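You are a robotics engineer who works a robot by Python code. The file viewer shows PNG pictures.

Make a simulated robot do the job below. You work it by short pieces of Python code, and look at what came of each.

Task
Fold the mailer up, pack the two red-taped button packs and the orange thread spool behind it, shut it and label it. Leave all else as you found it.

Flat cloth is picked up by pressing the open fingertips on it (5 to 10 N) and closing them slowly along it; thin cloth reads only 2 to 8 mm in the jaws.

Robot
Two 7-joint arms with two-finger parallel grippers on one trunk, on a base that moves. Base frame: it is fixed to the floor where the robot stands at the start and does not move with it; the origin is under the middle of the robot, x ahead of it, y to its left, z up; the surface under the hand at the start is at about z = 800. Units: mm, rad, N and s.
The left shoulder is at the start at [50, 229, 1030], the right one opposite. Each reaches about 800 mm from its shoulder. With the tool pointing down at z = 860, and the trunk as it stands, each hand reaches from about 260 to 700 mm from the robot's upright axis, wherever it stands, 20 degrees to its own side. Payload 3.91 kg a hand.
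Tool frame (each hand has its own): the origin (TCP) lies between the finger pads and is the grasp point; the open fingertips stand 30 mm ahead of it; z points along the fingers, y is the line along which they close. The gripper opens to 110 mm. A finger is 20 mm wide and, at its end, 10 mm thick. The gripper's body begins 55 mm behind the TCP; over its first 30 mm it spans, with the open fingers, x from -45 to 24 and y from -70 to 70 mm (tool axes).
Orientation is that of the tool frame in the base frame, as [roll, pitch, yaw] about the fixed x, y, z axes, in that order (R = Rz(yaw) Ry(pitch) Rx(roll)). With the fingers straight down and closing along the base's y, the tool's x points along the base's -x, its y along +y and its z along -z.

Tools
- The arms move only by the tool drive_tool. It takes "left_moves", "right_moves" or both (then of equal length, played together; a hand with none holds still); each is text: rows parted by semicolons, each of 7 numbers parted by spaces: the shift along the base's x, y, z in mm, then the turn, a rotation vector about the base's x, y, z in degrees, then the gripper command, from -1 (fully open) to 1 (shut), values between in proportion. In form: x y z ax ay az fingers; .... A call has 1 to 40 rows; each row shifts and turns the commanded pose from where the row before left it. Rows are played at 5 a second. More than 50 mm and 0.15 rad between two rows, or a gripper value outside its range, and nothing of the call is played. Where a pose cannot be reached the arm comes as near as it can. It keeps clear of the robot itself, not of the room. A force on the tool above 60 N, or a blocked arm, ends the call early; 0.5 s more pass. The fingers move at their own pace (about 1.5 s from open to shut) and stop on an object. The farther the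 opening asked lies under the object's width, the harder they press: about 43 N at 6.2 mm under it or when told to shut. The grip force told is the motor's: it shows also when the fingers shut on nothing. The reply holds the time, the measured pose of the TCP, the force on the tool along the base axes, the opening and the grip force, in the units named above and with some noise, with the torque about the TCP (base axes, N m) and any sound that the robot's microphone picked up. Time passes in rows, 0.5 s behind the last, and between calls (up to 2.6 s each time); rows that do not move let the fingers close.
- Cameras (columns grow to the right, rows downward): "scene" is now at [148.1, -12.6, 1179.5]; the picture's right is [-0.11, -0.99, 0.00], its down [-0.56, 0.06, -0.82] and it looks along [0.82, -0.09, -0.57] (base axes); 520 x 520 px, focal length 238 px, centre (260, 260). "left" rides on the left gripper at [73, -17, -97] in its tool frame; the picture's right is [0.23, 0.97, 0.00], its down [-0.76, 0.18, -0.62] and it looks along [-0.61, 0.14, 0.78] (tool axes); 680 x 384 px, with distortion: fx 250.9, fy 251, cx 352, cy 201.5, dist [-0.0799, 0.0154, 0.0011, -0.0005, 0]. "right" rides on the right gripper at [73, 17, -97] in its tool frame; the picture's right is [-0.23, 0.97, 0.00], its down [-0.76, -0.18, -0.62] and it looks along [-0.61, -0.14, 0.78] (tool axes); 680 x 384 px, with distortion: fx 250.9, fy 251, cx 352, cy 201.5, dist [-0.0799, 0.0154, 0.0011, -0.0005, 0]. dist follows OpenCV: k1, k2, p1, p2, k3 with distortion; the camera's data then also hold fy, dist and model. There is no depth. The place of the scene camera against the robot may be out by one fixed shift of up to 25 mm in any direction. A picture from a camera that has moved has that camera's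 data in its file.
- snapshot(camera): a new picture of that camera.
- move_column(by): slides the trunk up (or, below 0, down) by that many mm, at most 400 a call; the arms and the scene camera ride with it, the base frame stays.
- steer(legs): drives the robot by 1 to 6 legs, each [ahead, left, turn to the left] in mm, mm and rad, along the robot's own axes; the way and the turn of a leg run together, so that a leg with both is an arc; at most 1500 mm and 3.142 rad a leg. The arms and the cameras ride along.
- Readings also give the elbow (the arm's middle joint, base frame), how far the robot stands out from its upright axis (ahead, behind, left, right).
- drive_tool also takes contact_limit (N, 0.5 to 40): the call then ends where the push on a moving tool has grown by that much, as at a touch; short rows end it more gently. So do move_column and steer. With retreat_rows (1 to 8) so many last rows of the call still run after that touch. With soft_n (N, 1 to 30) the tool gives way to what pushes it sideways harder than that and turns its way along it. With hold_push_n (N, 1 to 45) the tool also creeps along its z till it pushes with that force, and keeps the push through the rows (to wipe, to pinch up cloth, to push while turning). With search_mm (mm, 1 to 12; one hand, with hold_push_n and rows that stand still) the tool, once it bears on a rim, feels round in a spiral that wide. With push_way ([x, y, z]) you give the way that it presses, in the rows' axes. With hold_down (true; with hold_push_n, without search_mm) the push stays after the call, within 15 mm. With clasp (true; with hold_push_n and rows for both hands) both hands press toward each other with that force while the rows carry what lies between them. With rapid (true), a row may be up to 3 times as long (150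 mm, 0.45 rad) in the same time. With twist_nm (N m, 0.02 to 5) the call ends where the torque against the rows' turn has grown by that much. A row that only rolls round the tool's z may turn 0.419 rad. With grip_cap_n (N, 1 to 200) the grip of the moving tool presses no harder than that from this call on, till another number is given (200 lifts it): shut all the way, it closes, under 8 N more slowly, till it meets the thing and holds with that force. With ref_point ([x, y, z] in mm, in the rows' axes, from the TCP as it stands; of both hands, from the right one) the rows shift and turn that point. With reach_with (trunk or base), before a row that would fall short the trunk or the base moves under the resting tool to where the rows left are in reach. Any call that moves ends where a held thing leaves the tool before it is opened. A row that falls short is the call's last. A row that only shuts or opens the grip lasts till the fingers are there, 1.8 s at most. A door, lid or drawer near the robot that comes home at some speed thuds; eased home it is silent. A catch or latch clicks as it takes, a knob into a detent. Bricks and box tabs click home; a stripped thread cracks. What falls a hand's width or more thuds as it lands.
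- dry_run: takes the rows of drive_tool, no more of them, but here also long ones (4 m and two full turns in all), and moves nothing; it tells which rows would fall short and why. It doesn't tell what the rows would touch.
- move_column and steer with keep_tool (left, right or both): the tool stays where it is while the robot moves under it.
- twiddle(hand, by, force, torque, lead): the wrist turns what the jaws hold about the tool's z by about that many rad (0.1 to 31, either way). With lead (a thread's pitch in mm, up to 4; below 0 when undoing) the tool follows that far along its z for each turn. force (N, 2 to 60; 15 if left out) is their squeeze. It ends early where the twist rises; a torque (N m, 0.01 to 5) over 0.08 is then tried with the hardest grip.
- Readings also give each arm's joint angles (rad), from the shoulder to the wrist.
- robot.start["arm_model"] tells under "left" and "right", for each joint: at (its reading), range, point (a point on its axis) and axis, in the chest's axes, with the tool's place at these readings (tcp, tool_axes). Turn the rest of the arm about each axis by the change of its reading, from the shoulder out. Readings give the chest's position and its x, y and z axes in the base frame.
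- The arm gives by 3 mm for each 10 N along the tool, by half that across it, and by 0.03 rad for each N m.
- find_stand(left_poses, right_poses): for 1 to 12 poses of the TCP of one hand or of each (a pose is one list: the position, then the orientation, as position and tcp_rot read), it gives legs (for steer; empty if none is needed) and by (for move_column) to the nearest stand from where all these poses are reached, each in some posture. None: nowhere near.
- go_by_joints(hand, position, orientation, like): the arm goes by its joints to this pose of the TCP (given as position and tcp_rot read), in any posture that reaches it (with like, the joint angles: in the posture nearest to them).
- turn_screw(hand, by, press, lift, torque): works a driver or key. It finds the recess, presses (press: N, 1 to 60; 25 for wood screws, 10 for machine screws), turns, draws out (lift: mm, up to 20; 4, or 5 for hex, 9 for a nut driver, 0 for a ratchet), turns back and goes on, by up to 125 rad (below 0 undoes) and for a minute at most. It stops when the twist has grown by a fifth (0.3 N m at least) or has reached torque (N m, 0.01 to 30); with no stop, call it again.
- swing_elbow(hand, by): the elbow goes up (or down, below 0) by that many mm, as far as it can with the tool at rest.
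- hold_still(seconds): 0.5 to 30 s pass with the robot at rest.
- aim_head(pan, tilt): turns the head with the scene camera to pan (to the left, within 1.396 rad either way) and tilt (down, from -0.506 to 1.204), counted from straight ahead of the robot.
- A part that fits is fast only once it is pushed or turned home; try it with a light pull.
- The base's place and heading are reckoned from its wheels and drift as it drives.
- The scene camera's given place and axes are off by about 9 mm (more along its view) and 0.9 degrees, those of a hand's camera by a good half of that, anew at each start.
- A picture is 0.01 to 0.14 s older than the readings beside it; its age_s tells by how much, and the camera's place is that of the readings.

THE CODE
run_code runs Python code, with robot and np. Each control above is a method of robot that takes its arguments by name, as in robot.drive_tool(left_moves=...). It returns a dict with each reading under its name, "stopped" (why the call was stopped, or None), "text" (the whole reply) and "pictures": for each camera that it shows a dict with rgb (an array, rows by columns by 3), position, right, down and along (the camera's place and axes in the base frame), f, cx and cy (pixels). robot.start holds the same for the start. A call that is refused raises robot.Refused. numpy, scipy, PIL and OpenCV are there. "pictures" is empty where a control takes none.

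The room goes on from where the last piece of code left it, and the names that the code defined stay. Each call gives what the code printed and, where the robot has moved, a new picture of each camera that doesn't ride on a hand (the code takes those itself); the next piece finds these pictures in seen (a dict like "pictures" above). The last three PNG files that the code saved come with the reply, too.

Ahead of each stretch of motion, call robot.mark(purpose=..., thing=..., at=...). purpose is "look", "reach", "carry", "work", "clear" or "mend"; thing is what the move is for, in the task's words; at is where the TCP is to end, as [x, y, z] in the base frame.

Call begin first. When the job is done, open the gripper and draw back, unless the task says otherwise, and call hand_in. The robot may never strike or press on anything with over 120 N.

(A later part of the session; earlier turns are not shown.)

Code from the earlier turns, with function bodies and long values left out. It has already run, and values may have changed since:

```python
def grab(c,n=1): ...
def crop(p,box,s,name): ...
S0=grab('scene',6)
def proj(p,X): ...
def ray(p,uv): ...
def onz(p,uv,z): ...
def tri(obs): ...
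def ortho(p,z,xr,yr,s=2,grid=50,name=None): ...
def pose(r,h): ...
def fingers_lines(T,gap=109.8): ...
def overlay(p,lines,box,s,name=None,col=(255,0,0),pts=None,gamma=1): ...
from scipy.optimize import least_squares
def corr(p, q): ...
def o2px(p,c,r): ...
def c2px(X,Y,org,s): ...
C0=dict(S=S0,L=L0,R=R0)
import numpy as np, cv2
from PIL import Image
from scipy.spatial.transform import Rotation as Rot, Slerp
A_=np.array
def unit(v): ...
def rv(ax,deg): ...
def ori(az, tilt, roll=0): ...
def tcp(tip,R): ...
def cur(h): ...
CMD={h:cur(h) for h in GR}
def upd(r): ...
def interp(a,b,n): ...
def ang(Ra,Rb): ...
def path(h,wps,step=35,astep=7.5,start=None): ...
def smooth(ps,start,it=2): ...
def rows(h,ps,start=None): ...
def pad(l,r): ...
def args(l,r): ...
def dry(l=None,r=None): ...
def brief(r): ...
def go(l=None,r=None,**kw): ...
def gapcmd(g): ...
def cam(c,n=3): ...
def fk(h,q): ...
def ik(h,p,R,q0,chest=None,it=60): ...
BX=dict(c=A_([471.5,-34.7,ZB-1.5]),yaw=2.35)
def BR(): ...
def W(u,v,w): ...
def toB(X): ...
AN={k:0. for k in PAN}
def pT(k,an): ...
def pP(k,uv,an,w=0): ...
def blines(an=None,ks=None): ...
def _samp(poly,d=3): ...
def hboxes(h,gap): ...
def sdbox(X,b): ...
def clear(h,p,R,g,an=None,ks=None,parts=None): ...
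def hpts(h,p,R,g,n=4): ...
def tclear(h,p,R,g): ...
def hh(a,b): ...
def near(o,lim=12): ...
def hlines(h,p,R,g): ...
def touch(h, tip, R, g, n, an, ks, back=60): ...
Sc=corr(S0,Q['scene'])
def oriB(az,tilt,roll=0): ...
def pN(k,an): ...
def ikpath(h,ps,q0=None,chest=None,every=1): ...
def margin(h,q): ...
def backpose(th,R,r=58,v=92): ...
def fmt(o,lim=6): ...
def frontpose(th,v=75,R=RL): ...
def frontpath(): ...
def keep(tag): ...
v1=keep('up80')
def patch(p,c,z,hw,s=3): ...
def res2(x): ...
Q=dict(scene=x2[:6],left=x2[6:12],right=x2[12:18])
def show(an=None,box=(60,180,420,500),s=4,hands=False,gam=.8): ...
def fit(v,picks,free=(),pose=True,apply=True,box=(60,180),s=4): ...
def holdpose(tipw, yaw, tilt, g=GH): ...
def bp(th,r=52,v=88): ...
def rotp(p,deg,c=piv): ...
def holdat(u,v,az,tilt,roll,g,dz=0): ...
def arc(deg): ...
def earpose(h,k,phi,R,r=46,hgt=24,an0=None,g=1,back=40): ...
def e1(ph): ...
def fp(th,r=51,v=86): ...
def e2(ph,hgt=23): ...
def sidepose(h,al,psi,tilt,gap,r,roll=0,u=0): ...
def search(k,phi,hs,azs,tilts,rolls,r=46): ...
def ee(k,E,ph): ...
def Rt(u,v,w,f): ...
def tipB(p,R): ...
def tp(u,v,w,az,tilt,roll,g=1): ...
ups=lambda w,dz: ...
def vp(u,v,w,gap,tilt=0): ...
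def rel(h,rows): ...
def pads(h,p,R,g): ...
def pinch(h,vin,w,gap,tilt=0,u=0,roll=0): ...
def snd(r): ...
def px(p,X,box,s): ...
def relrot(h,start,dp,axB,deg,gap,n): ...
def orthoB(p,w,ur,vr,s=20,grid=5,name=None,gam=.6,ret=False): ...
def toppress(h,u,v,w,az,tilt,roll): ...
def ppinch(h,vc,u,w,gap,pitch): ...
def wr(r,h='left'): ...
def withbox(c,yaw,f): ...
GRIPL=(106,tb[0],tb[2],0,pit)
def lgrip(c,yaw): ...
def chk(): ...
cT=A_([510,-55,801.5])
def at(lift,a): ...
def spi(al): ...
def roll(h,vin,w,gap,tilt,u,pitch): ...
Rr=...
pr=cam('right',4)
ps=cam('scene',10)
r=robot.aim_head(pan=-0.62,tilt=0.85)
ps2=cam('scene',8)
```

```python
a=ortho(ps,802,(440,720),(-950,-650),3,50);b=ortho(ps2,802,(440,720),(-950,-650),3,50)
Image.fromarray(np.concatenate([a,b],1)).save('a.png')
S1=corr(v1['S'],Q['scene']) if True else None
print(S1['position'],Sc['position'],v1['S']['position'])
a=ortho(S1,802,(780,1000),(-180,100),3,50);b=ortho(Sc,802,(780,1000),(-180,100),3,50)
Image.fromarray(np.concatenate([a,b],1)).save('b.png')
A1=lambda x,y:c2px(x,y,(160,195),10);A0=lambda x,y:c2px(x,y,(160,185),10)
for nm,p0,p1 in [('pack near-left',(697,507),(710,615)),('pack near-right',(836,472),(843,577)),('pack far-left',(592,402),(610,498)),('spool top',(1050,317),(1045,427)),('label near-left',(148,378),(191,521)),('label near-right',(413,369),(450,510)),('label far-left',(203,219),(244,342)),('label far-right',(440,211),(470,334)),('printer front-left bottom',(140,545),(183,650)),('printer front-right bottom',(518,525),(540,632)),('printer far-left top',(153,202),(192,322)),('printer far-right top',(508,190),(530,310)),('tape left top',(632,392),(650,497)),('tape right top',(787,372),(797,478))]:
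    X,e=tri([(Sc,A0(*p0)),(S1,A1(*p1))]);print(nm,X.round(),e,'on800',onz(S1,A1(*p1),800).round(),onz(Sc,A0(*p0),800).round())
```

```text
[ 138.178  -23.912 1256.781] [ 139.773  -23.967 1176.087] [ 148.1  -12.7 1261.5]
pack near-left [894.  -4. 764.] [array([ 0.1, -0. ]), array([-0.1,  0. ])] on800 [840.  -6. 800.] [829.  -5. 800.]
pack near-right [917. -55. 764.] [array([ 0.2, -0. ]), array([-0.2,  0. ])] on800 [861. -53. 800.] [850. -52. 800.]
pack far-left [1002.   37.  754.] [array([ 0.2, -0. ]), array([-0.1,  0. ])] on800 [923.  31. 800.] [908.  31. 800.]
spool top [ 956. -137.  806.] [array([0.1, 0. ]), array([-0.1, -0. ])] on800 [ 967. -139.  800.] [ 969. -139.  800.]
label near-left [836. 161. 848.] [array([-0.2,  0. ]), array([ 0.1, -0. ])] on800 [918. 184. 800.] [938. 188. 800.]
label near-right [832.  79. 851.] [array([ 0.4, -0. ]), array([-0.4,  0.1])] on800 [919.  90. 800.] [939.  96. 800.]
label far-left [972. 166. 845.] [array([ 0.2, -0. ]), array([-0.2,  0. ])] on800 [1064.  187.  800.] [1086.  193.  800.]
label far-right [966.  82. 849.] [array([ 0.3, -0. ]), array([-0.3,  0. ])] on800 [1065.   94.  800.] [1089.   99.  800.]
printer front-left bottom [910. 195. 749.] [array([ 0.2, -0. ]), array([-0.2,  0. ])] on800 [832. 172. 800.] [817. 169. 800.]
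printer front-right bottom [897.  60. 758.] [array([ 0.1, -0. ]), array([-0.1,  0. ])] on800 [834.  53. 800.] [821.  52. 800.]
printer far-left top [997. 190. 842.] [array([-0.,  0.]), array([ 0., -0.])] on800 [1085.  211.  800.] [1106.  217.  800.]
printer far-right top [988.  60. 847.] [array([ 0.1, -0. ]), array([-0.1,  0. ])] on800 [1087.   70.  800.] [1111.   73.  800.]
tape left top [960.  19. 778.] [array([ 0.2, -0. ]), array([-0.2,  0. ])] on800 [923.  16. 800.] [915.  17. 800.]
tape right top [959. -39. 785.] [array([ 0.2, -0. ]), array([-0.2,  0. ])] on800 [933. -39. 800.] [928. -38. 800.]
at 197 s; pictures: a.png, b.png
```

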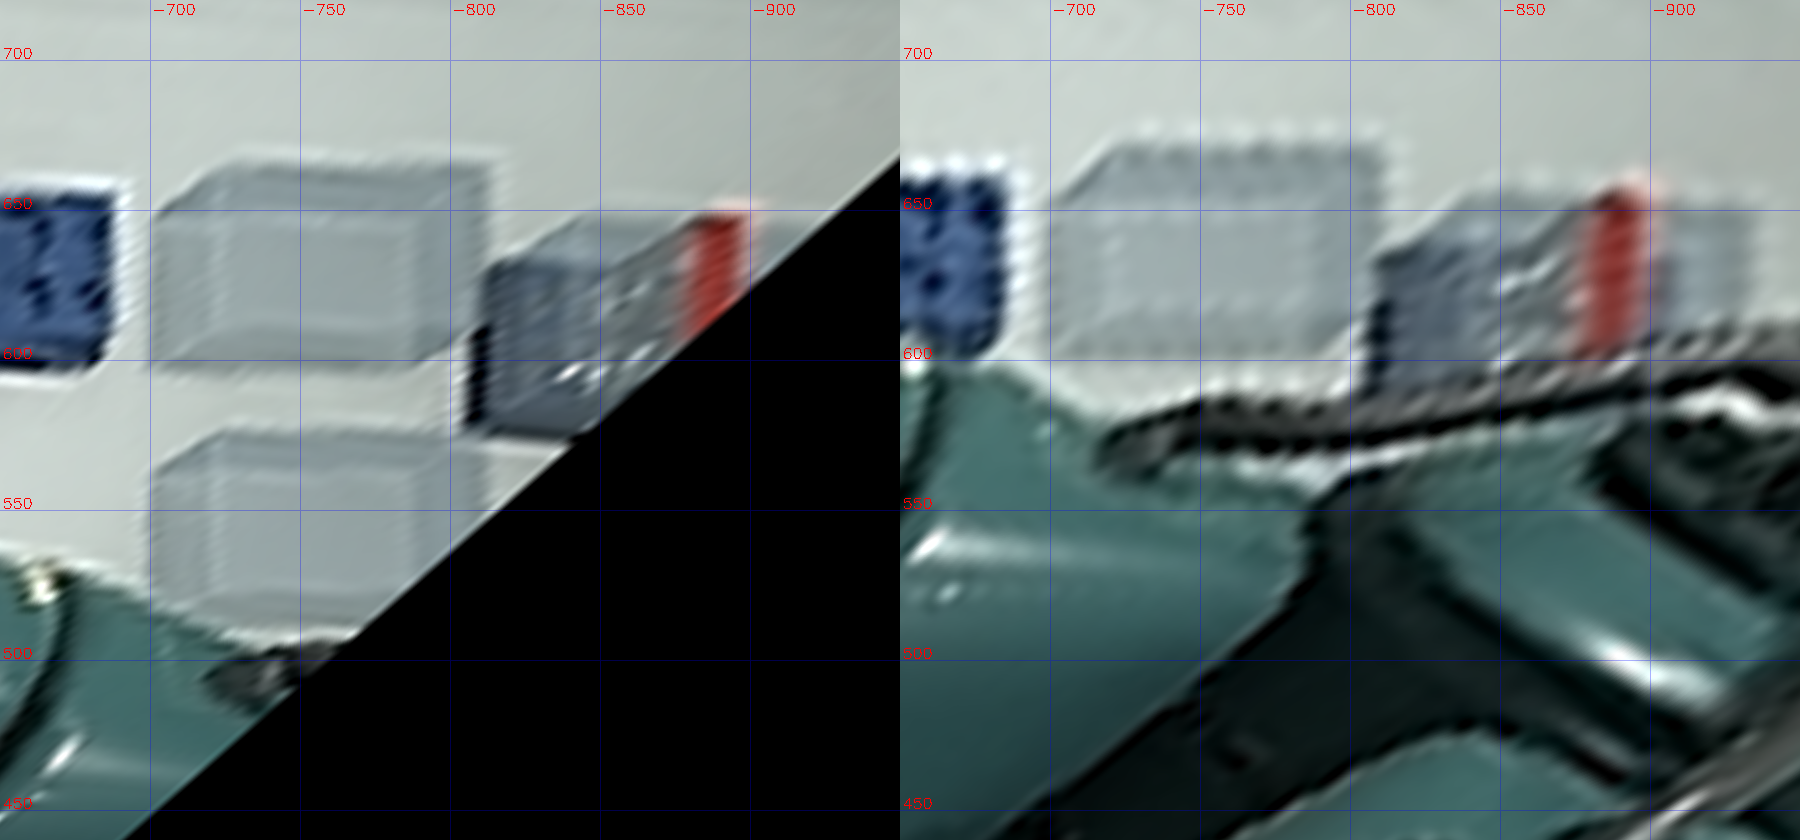

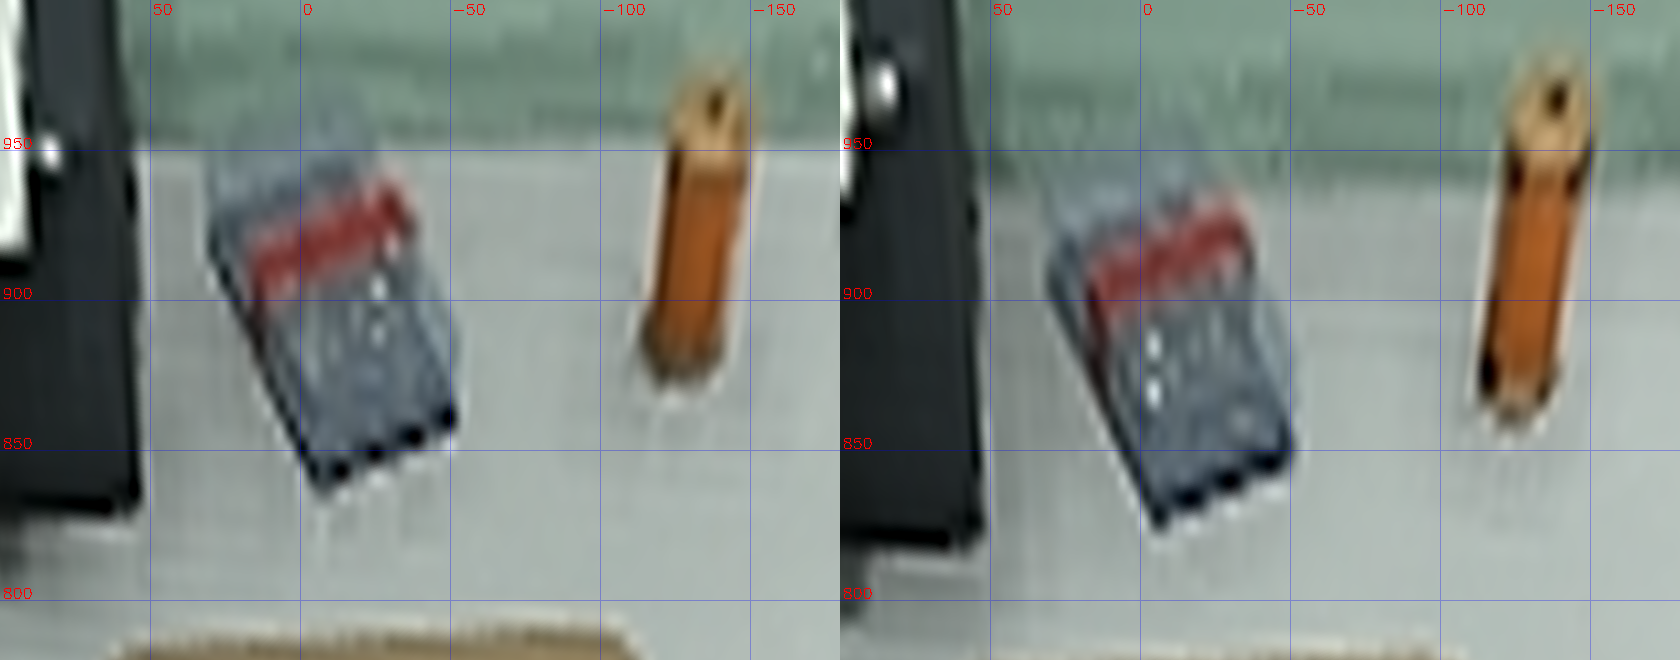

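```python
def torel(x,st):
    Z=rv(2,-st[2]) if False else Rot.from_euler('z',-st[2],degrees=True).as_matrix()
    return (Z@(x[0]-A_([st[0],st[1],0])),Z@x[1],*x[2:])
def pitched(tip,az,th,gap):
    R=Rot.from_euler('z',az,degrees=True).as_matrix()@Rot.from_euler('y',-th,degrees=True).as_matrix()@ori(0,0,0)
    return (tcp(A_(tip,float),R),R,gapcmd(gap))
STAND=(150,-150,-8)
G1=pitched([897,-9,808],24,30,70);G2=pitched([602,-855,808],-90,28,70);G3=pitched([890,-129,826],-15,36,50)
for nm,h,G in(('p1','left',G1),('p2','right',G2),('spool','left',G3)):
    x=torel(G,STAND);sh=A_([50,229 if h=='left' else -229,1111]);wrist=x[0]-x[1][:,2]*190
    print(nm,x[0].round(),round(np.linalg.norm(wrist-sh)))
    for st in ([x],):
        try: 
            P=path(h,[(x[0]+[0,0,120],x[1],x[2],200),(*x,200)],astep=40)
            dry(**{h[0]:P})
        except Exception as e: print(e)
```

```text
p1 [707. 236. 834.] 589
every row is in reach
p2 [ 544. -621.  834.] 580
every row is in reach
spool [712. 126. 850.] 569
every row is in reach
at 197 s; pictures: scene
```

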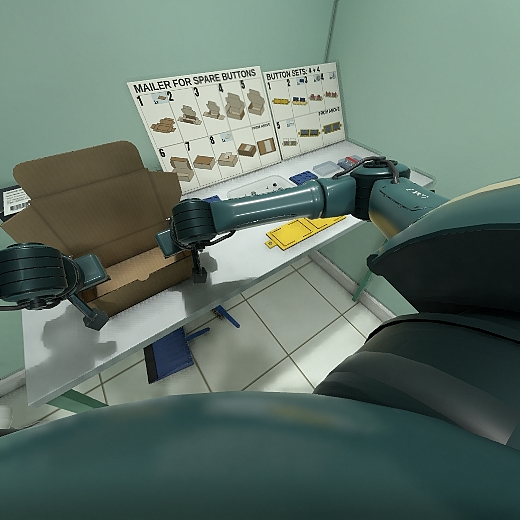

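```python
STAND=(152,-155,-9)
G1=pitched([897,-9,808],24,31,72);G2=pitched([602,-855,808],-90,28,74)
preL=torel((G1[0]-G1[1][:,2]*70+[0,0,35],G1[1],G1[2]),STAND);preR=torel((G2[0]-G2[1][:,2]*70+[0,0,35],G2[1],G2[2]),STAND)
print(preL[0],preR[0])
cN=A_([540,-198,801.5]);yN=-9.
Rr=[ppinch('right',105,28,w,g,pt) for w,g,pt in [(10,11,42),(17,20,42),(32,20,42),(58,20,41),(86,20,40)]]
x=pitched([515,-250,915],-12,37,40)
Rr+=path('right',[(*x,28),(*pitched([500,-400,935],-45,32,74),34),(*preR,34)],start=Rr[-1])
BP=[(cT+[0,0,-2],0)]*5+[(cT+[0,0,4],0),(cT+[0,0,12],0)]
for f in np.linspace(0,1,9)[1:]:
    s=f*f*(3-2*f);c=cT+(cN-cT)*s+[0,0,8+9*np.sin(np.pi*f)];BP.append((c,yN*s))
BP+=[(cN+[0,0,3],yN),(cN+[0,0,-1],yN)]
Lr=[lgrip(*b) for b in BP];n1=len(Lr)
def after():
    o=[ppinch('left',106,GRIPL[1],w,24,GRIPL[4]) for w in (GRIPL[2]-1,GRIPL[2]-.5,26,54,86)]
    o+=path('left',[(*pitched([560,10,925],0,35,50),30),(*pitched([610,130,925],18,32,72),32),(*preL,30)],start=o[-1]);return o
Lr+=withbox(cN,yN,after);BP+=[(cN,yN)]*(len(Lr)-n1)
Rr+=[Rr[-1]]*(len(Lr)-len(Rr));print(len(Lr),len(Rr))
for i,(b,l,x) in enumerate(zip(BP,Lr,Rr)):
    a=withbox(*b,lambda:(fmt(clear('left',*l),10) if i>n1+2 else '',fmt(clear('right',*x),10) if i>2 else ''))
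    if a[0] or a[1]: print(i,a)
dry(l=Lr,r=Rr)
```

```text
[669.794 232.695 928.717] [ 546.62  -574.617  931.295]
35 35
3 ('', {'beR': (7.6, 'tip+'), 'sideR': (4.9, 'tip-'), 'topR': (4.6, 'tip+'), 'inR': (4.6, 'tip+')})
20 ({'beL': (9.8, 'tip-'), 'sideL': (6.8, 'tip+'), 'topL': (6.8, 'tip+'), 'inL': (6.8, 'tip-')}, {})
every row is in reach
at 197 s; pictures: scene
```

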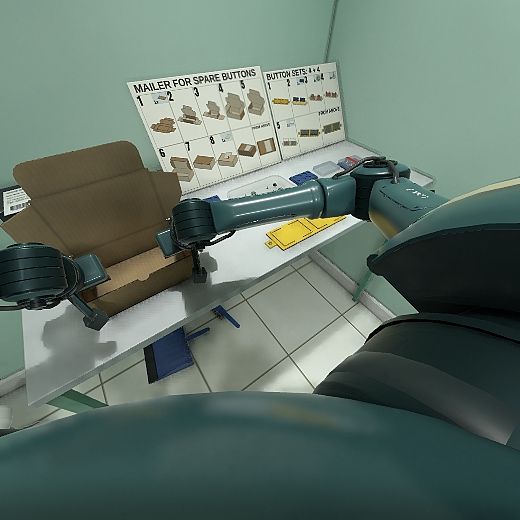

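```python
robot.mark(purpose='carry',thing='folded mailer, to its packing place',at=[float(x) for x in Lr[n1-1][0]])
r=go(l=Lr[:n1],r=Rr[:n1]);snd(r)
if not r['stopped']:
    robot.mark(purpose='reach',thing='the two red-taped button packs',at=[float(x) for x in Lr[-1][0]])
    r=go(l=Lr[n1:],r=Rr[n1:]);snd(r)
BX.update(c=cN.copy(),yaw=yN)
v=show(box=(0,100,360,420))
```

```text
t 201.3 stopped: None | left joints allow a turn about the tool's z of: [1.396, -5.236] / right joints allow a turn about the tool's z of: [5.061, -1.396]
  left [567.5 -94.3 839.8] err [1.8 0.5 1.7] 0.2deg F [-0.1, -0.3, 3.3] gap 9.0 29.4 q [1.602, -0.103, -2.039, 1.22, -2.07, 0.962, -1.663]
  right [ 518.3 -484.1  943.6] err [ 0.6 -2.4 -2.3] 0.4deg F [-0.4, 0.2, 0.5] gap 73.9 0.0 q [1.33, 1.138, -1.255, 1.574, -2.192, 1.628, -1.669]
extra: []
t 205.7 stopped: None | left joints allow a turn about the tool's z of: [1.222, -4.887] / right joints allow a turn about the tool's z of: [4.887, -1.222]
  left [670.5 234.3 928.8] err [0.7 1.6 0.1] 0.3deg F [-0.2, 0.1, -0.4] gap 71.8 0.0 q [1.745, 0.405, -1.995, 1.094, -1.805, 1.18, -1.773]
  right [ 546.9 -577.3  928.6] err [ 0.3 -2.7 -2.7] 0.4deg F [0.4, -1.3, 0.2] gap 73.9 0.1 q [1.365, 0.99, -1.253, 1.042, -2.231, 1.576, -1.712]
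extra: []
at 206 s; pictures: scene, a.png, b.png, c.png
```

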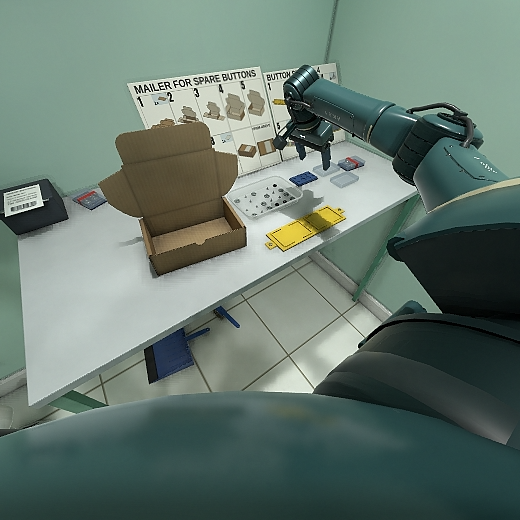

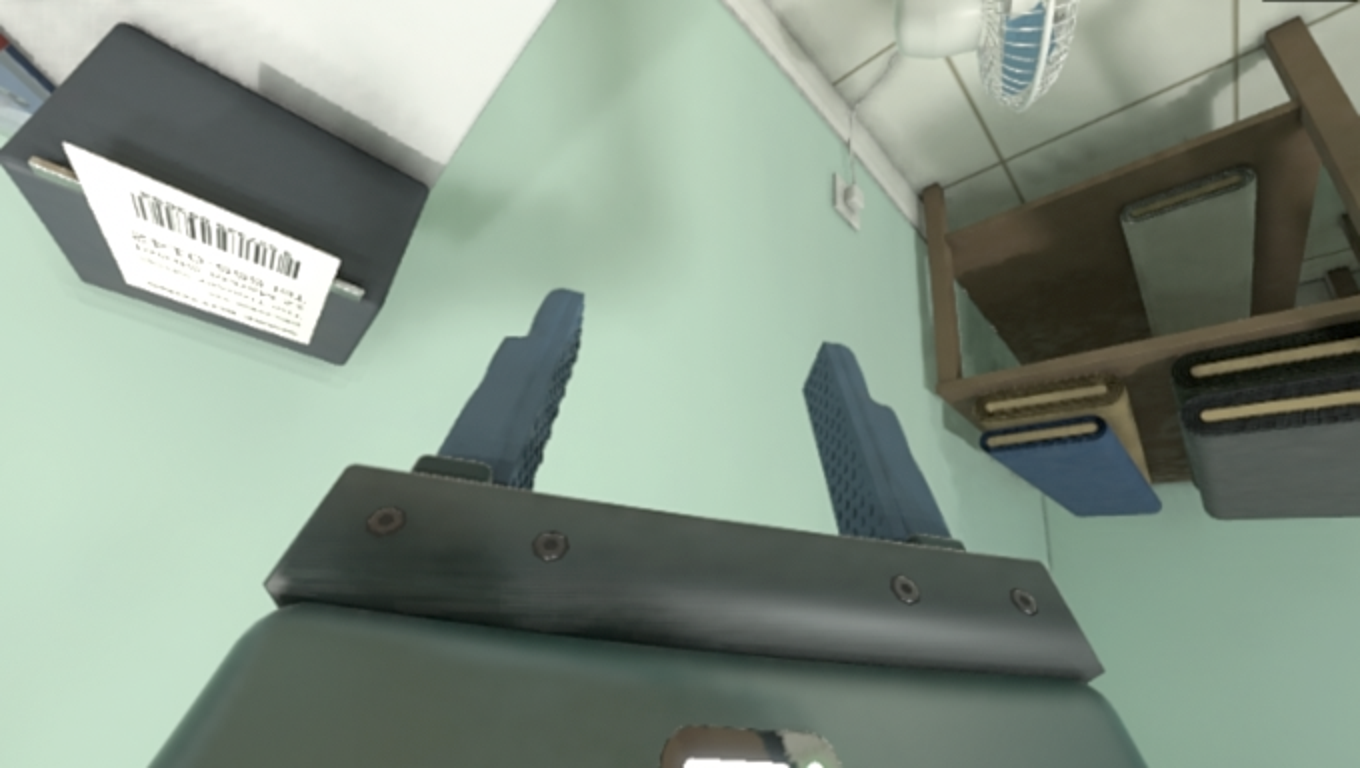

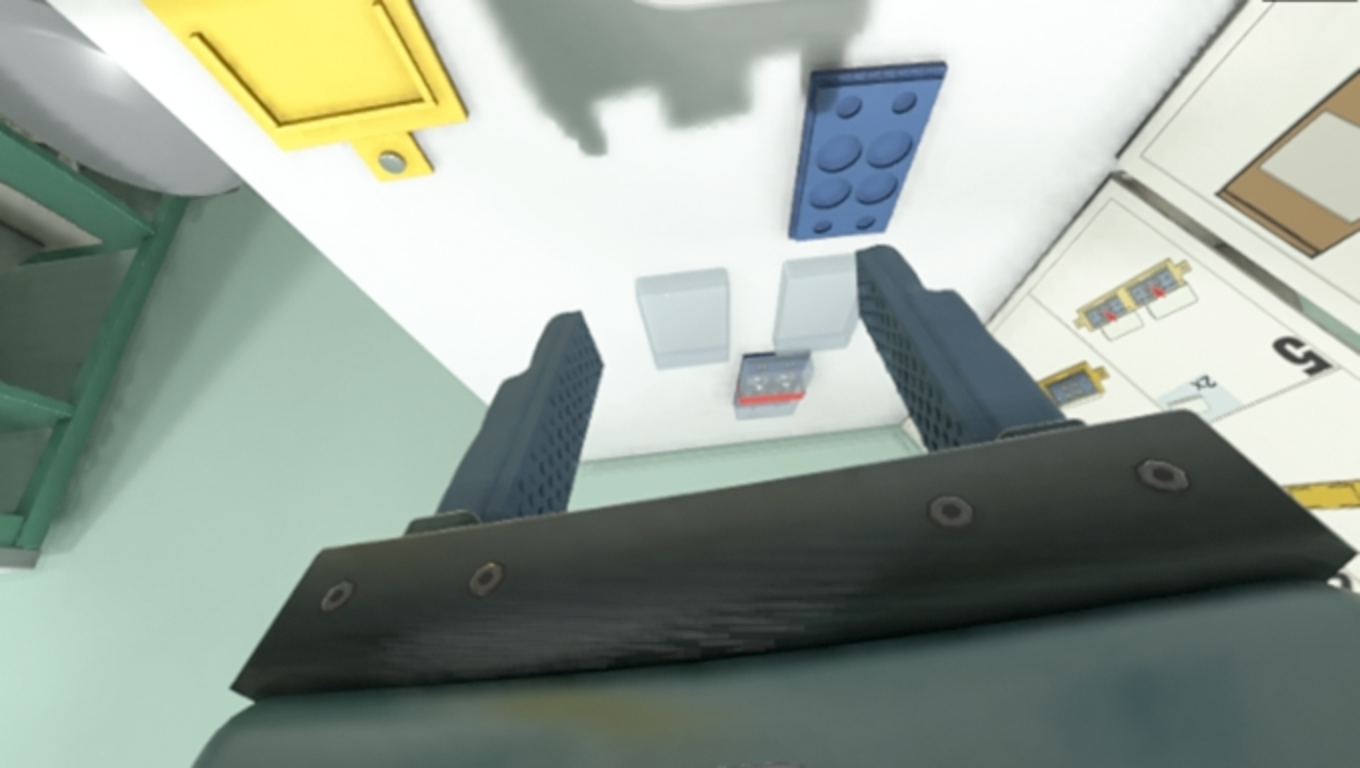

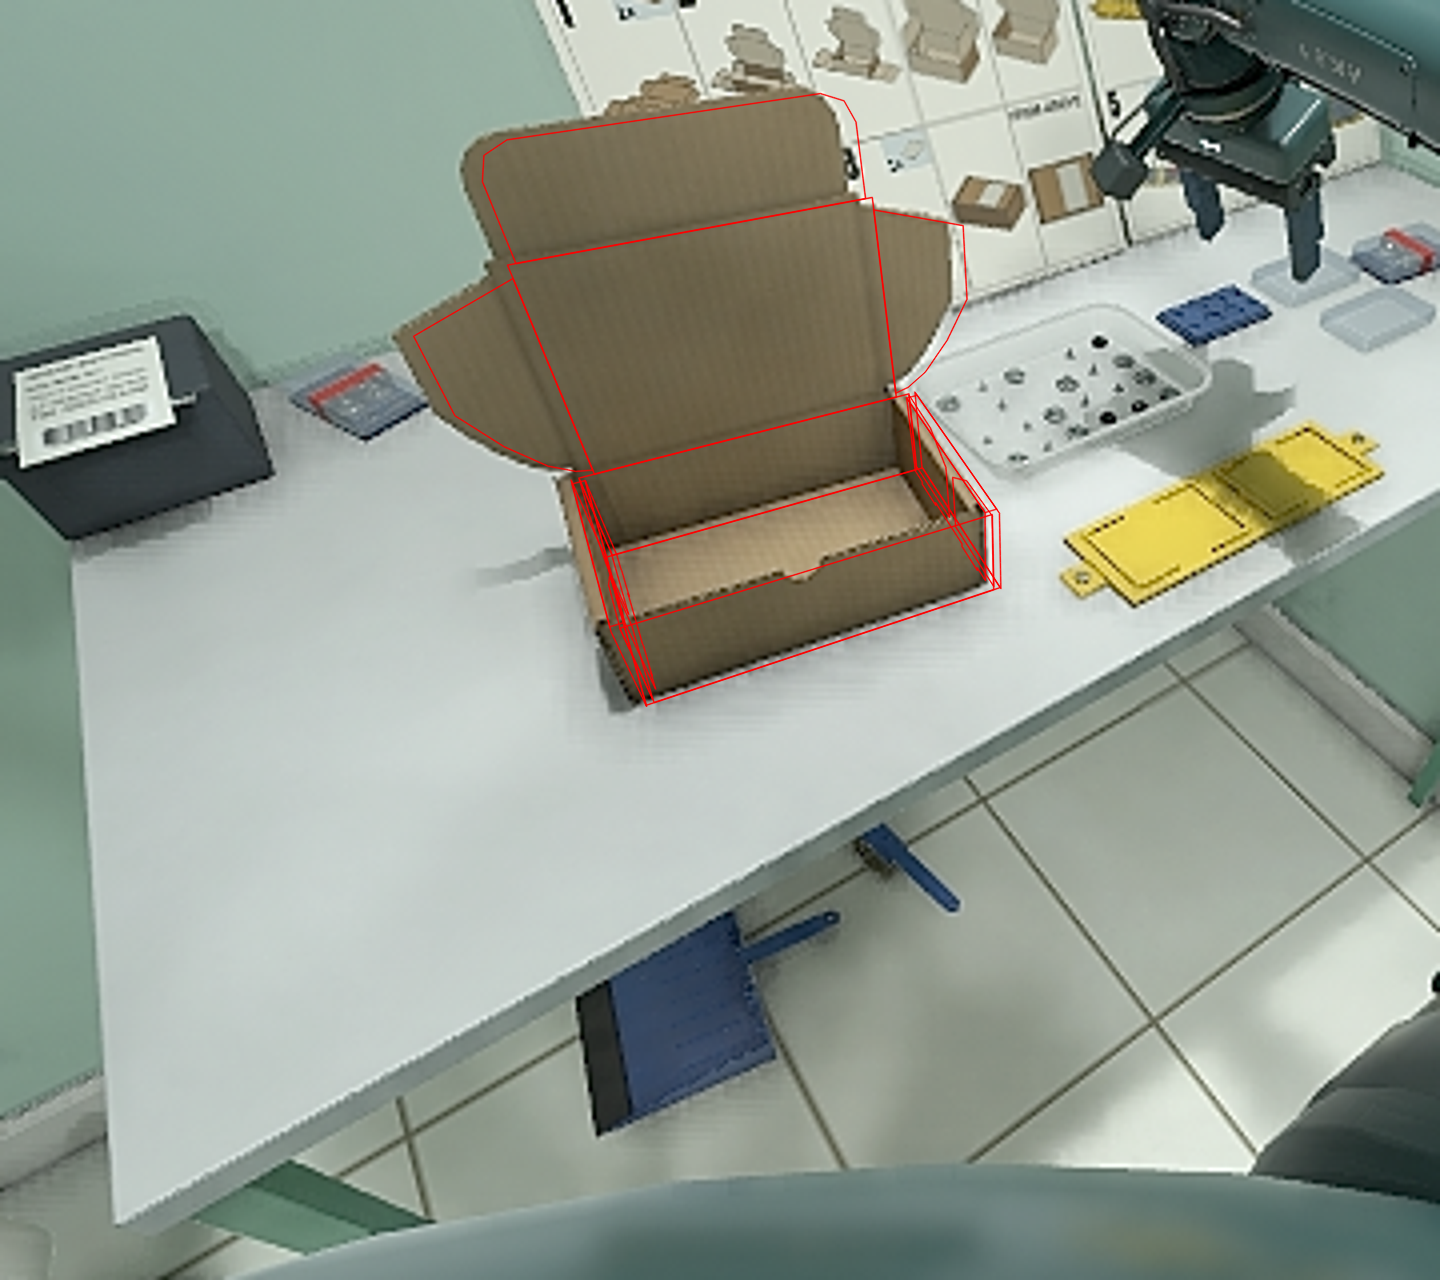

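```python
vA=v;LA=cam('left',6);RA=cam('right',6);SA=grab('scene',6)
overlay(LA,[],(0,0,230,200),6,'a.png',gamma=.8)
h2=lambda x,y:c2px(x,y,(0,0),2)
for nm,pl_,p1 in [('label near-right',(63,143),(450,510)),('label near-left',(340,259),(191,521)),('label far-left',(308,344),(244,342)),('label far-right',(126,283),(470,334)),('printer front-right bottom',(122,23),(540,632)),('printer front-left bottom',(429,187),(183,650)),('printer far-left top',(343,364),(192,322)),('printer far-right top',(82,280),(530,310)),('printer front-left top',(382,305),(143,462)),('bar right',(30,160),(480,465)),('bar left',(362,294),(173,482))]:
    X,e=tri([(LA,h2(*pl_)),(S1,A1(*p1))]);print(nm,X.round(1),e)
ortho(RA,802,(480,700),(-950,-680),4,50,'b.png')
```

```text
label near-right [799.2  72.8 871.1] [array([ 0.1, -1.6]), array([-0.1, -0.3])]
label near-left [790.6 149.9 874.8] [array([-0. , -0.2]), array([-0., -0.])]
label far-left [912.4 152.  874.4] [array([0.2, 0.5]), array([0.1, 0.1])]
label far-right [914.   74.5 874.3] [array([0.1, 0.3]), array([0. , 0.1])]
printer front-right bottom [834.6  52.8 798.9] [array([-0.2,  0.4]), array([0. , 0.1])]
printer front-left bottom [826.  170.5 803.1] [array([-0.4,  0.5]), array([-0. ,  0.2])]
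printer far-left top [930.4 172.6 873.9] [array([0.3, 0.6]), array([0.2, 0.1])]
printer far-right top [936.6  55.2 872.7] [array([-0.1, -0.4]), array([-0.1, -0.1])]
printer front-left top [839.6 173.5 867.2] [array([0.4, 1.8]), array([0.4, 0.4])]
bar right [817.8  63.9 874.5] [array([0. , 1.3]), array([0.1, 0.2])]
bar left [824.3 162.3 870.1] [array([-0.1, -0.6]), array([-0.1, -0.1])]
at 206 s; pictures: a.png, b.png
```

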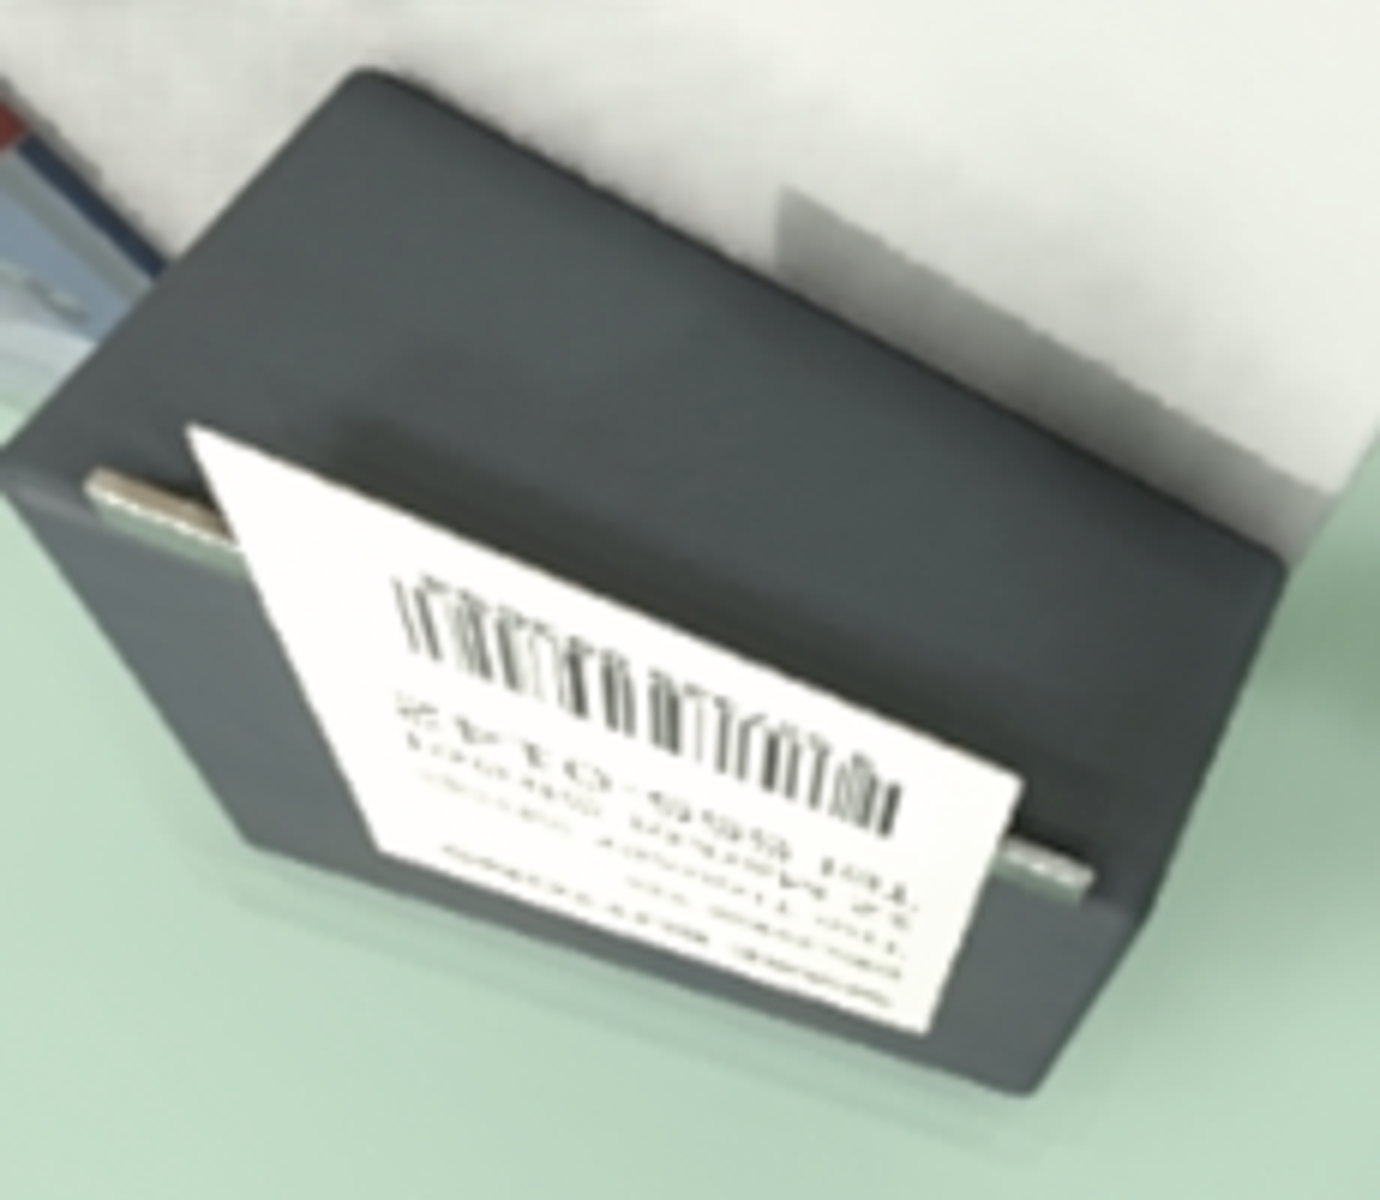

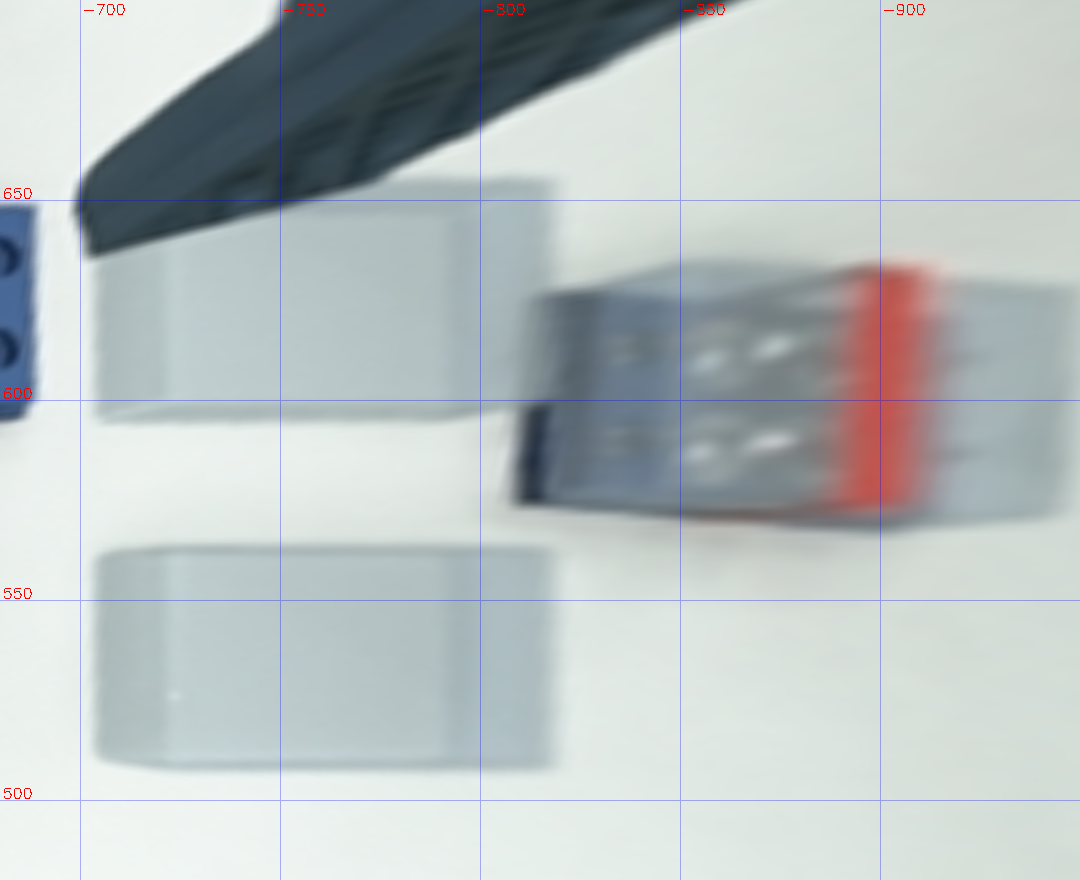

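```python
st=A_(r['robot x, y, heading'],float);print(st)
def leg(a,b):
    th=b[2]-a[2];c,s=np.cos(a[2]),np.sin(a[2]);d=A_([[c,s],[-s,c]])@(A_(b[:2])-A_(a[:2]))
    M=A_([[np.sin(th),-(1-np.cos(th))],[1-np.cos(th),np.sin(th)]])/th if abs(th)>1e-6 else np.eye(2)
    return [float(x) for x in (*np.linalg.solve(M,d),th)]
m=[40,-122,-0.075];e=[152,-155,np.radians(-9)]
legs=[leg(st,m),leg(m,e)];print(legs)
robot.mark(purpose='reach',thing='the two red-taped button packs',at=[float(x) for x in G1[0]-G1[1][:,2]*70+[0,0,35]])
r=robot.steer(legs=legs);upd(r);brief(r);snd(r);print(r['robot x, y, heading'],r['chest position'])
for h in('left','right'): CMD[h]=(cur(h)[0].copy(),cur(h)[1])
v=show(box=(0,100,360,420))
```

```text
[-0.1   -2.1    0.005]
[[44.28289235087957, -118.45494073418573, -0.08], [115.0998253917526, -19.816322621038697, -0.08207963267948966]]
t 208.4 stopped: None | 
  left [849.6 -25.6 928.8] err [ 179.8 -258.3    0.1] 8.8deg F [0.8, 1.0, 0.3] gap 71.8 0.0 q [1.747, 0.407, -1.995, 1.098, -1.806, 1.18, -1.77]
  right [ 601.6 -807.9  929. ] err [  55.  -233.3   -2.3] 9.1deg F [-0.4, 0.4, -0.7] gap 73.9 0.1 q [1.365, 0.988, -1.253, 1.042, -2.231, 1.576, -1.712]
extra: []
[149.5, -154.6, -0.161] [150.5, -153.7, 1111.4]
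at 208 s; pictures: scene, a.png, b.png, c.png
```

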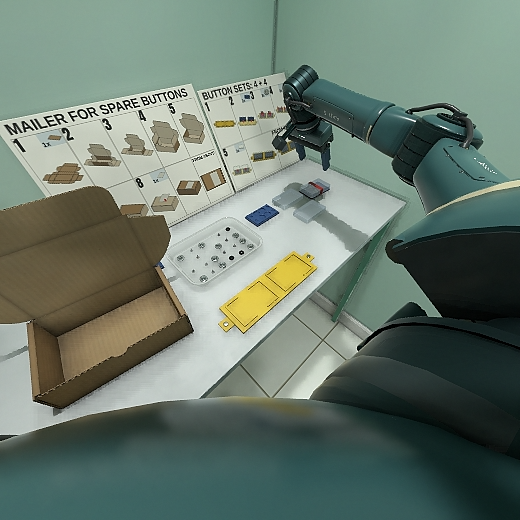

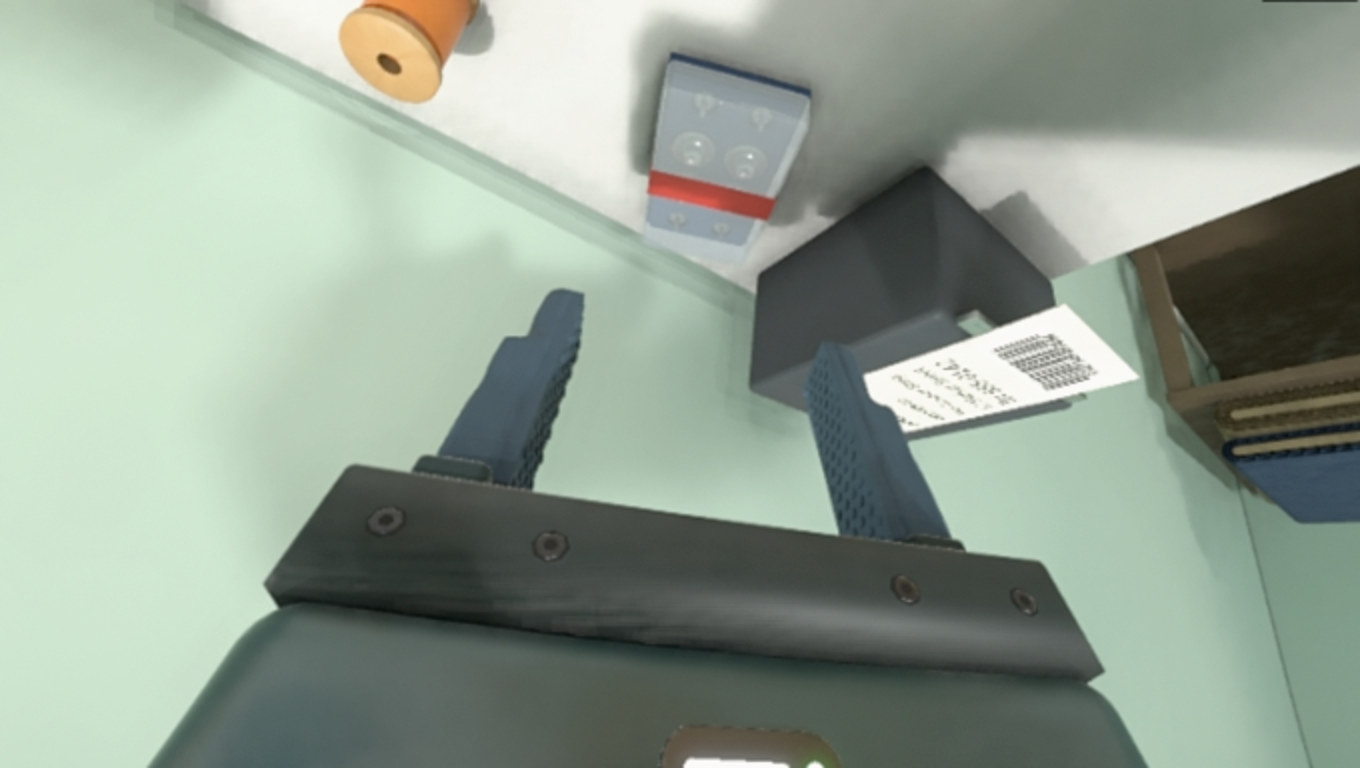

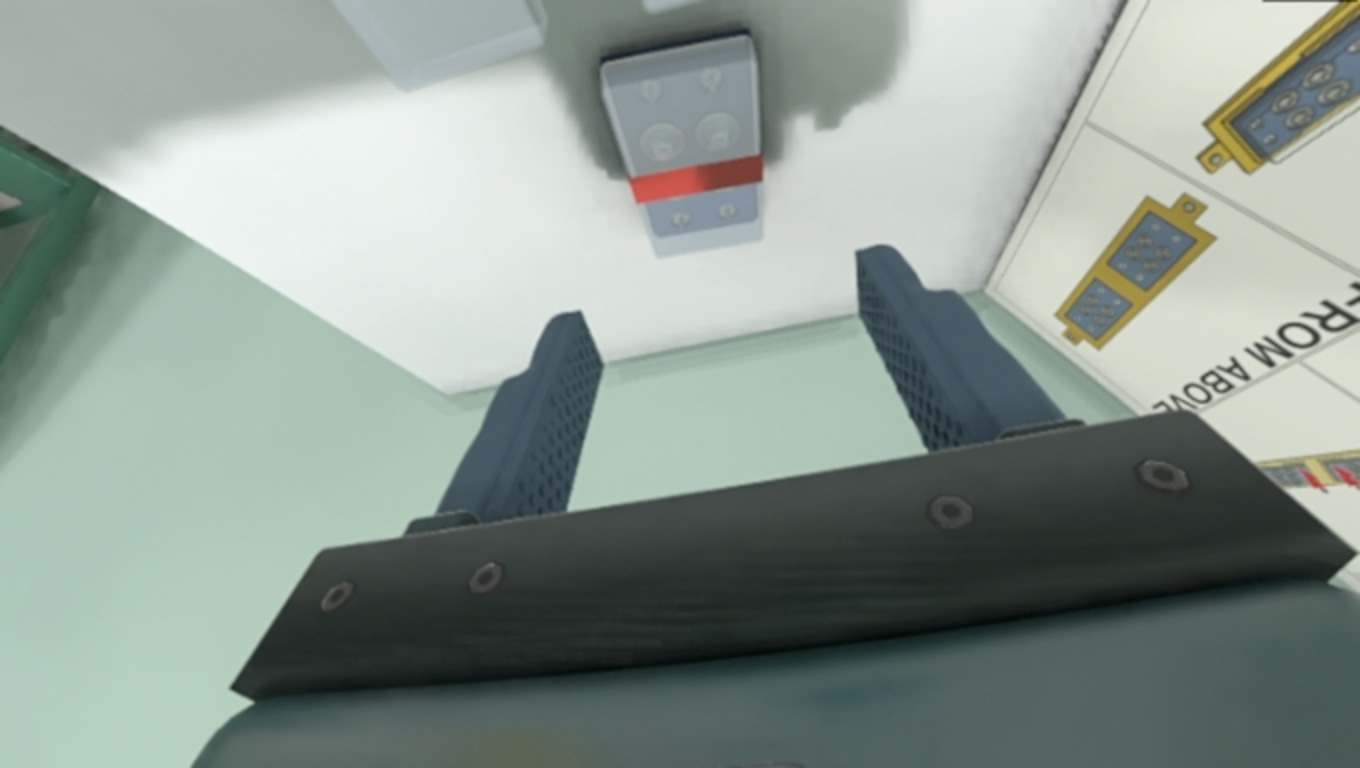

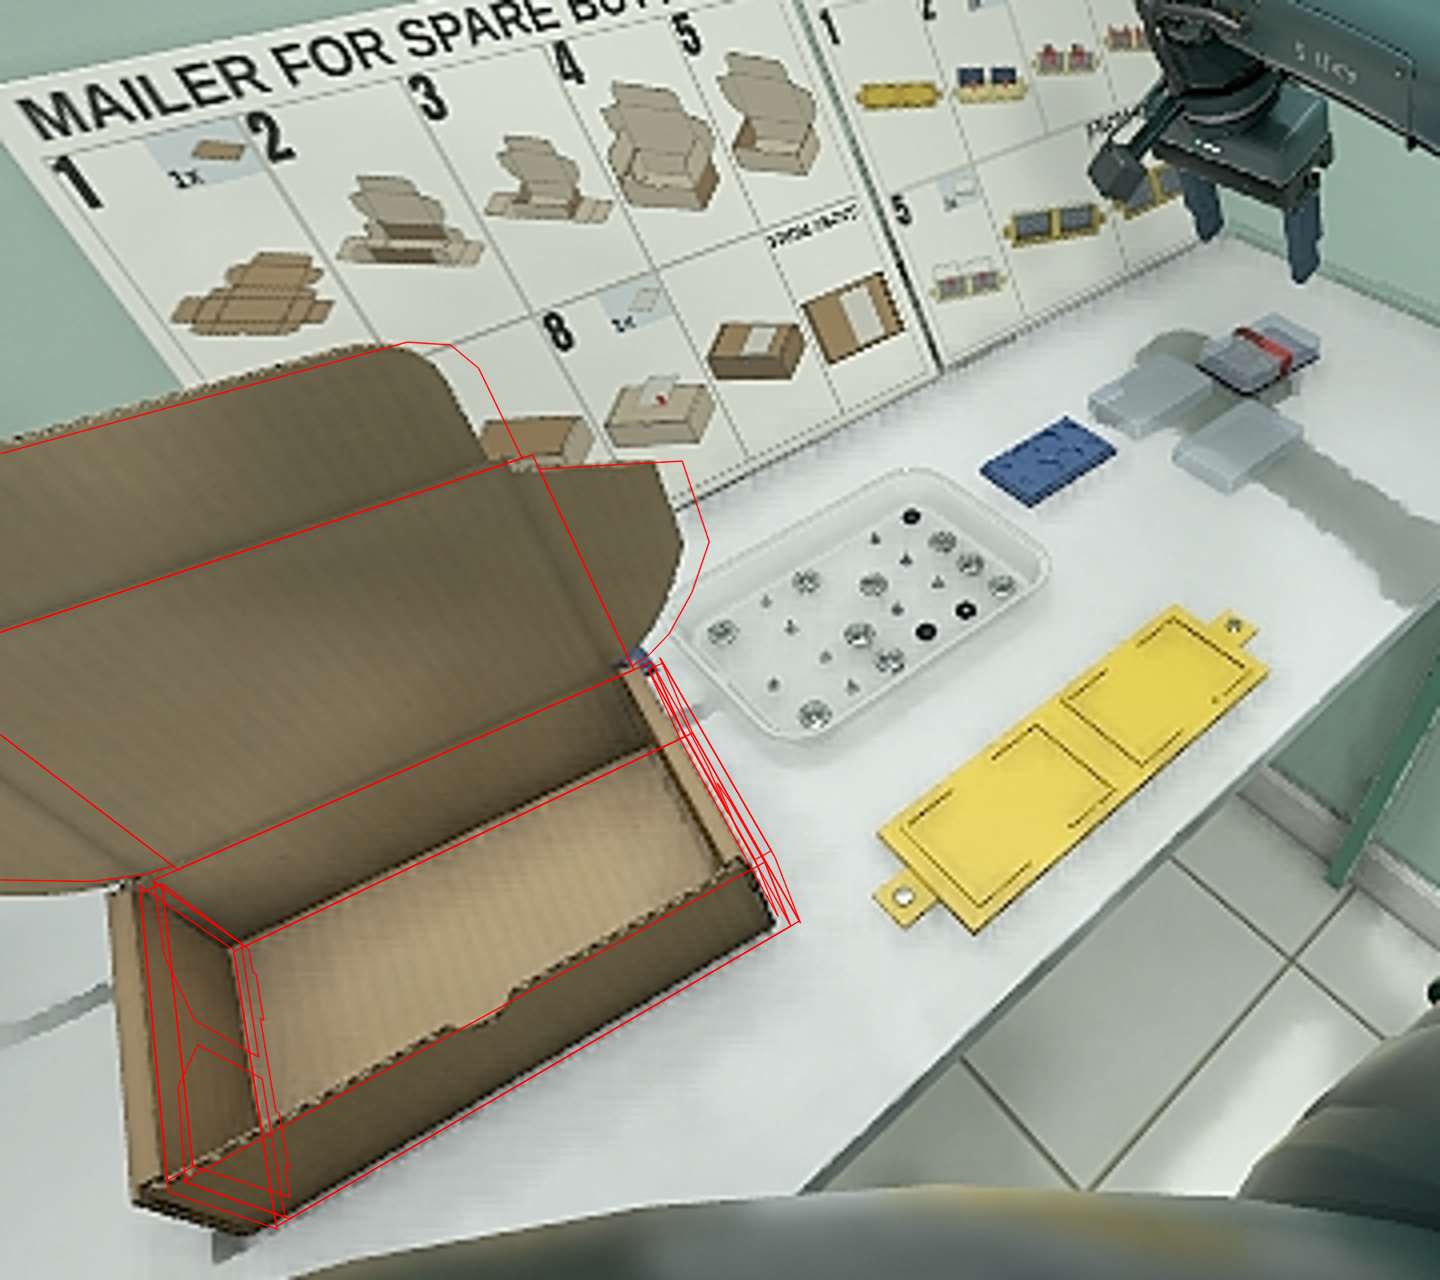

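```python
LB=cam('left',6);RB=cam('right',6);SB=grab('scene',6)
def cub(x,l=91,w=52.5):
    c,s=np.cos(x[2]),np.sin(x[2])
    return lambda a,b,z:A_([x[0]+a*l/2*c-b*w/2*s,x[1]+a*l/2*s+b*w/2*c,z])
def fitpack(p,pts,x0):
    def f(x):
        F=cub(x,x[4],x[5]);return np.r_[np.ravel([proj(p,F(a,b,800+(x[3] if t else 0)))[0]-h2(*q) for a,b,t,q in pts]),(x[3]-17.5)/1.5,(x[4]-91)/3,(x[5]-52)/3]
    so=least_squares(f,[*x0,17.5,91,52]);print(so.x[:2].round(1),np.degrees(so.x[2]).round(1),so.x[3:].round(1),f(so.x).round(1));return so.x
P1x=fitpack(LB,[(-1,-1,0,(672,54)),(-1,1,0,(811,91)),(1,-1,1,(643,243)),(1,1,1,(744,264))],[892,-11,.42])
P2x=fitpack(RB,[(-1,-1,0,(601,59)),(-1,1,0,(750,31)),(1,-1,1,(658,257)),(1,1,1,(763,238))],[600,-853,-1.65])
def cl_(x):
    F=cub(x,x[4],x[5]);L=[]
    for z in(800,800+x[3]):
        q=[F(a,b,z) for a,b in((-1,-1),(1,-1),(1,1),(-1,1))];L+=list(zip(q,q[1:]+q[:1]))
    return L
overlay(LB,cl_(P1x),(150,0,480,150),4,'a.png');overlay(RB,cl_(P2x),(230,0,450,150),6,'b.png')
for z in (843,845,847): print('spool top',z,onz(LB,h2(389,64),z).round(1),'rim',np.linalg.norm(onz(LB,h2(341,32),z)-onz(LB,h2(437,92),z)).round(1))
print('printer FR bottom',onz(LB,h2(927,165),800).round(1),'BR bottom',onz(LB,h2(757,276),800).round(1),'label near-right',onz(LB,h2(1064,305),874).round(1),'near-left',onz(LB,h2(1139,377),874).round(1))
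print(tri([(LB,h2(1064,305)),(LA,h2(63,143))]),tri([(LB,h2(1139,377)),(LA,h2(340,259))]),tri([(LB,h2(927,165)),(LA,h2(122,23))]),tri([(LB,h2(389,64)),(S1,A1(1045,427))]))
```

```text
[889.6 -10.4] 24.5 [16.5 88.2 51.6] [-0.  -0.2 -0.  -0.   0.1  0.1 -0.   0.5 -0.6 -0.9 -0.1]
[ 596.9 -855.9] -94.2 [16.7 89.  52.4] [ 0.3  0.2 -0.2 -0.4 -0.4 -0.   0.2  0.4 -0.5 -0.7  0.1]
spool top 843 [ 886.4 -126.8  843. ] rim 26.7
spool top 845 [ 884.3 -126.3  845. ] rim 26.2
spool top 847 [ 882.2 -125.8  847. ] rim 25.8
printer FR bottom [829.9  54.5 800. ] BR bottom [939.8  56.9 800. ] label near-right [795.9  72.3 874. ] near-left [794.5 146.8 874. ]
(array([796.466,  74.019, 873.187]), [array([-0.1,  0.3]), array([-0. , -0.3])]) (array([795.086, 149.925, 872.791]), [array([-0. ,  0.1]), array([ 0. , -0.1])]) (array([829.93 ,  54.128, 801.096]), [array([-0.2,  0.7]), array([-0.3, -0.9])]) (array([ 884.356, -127.063,  845.139]), [array([-1.5, -0.5]), array([-0.2,  0.1])])
at 208 s; pictures: a.png, b.png
```

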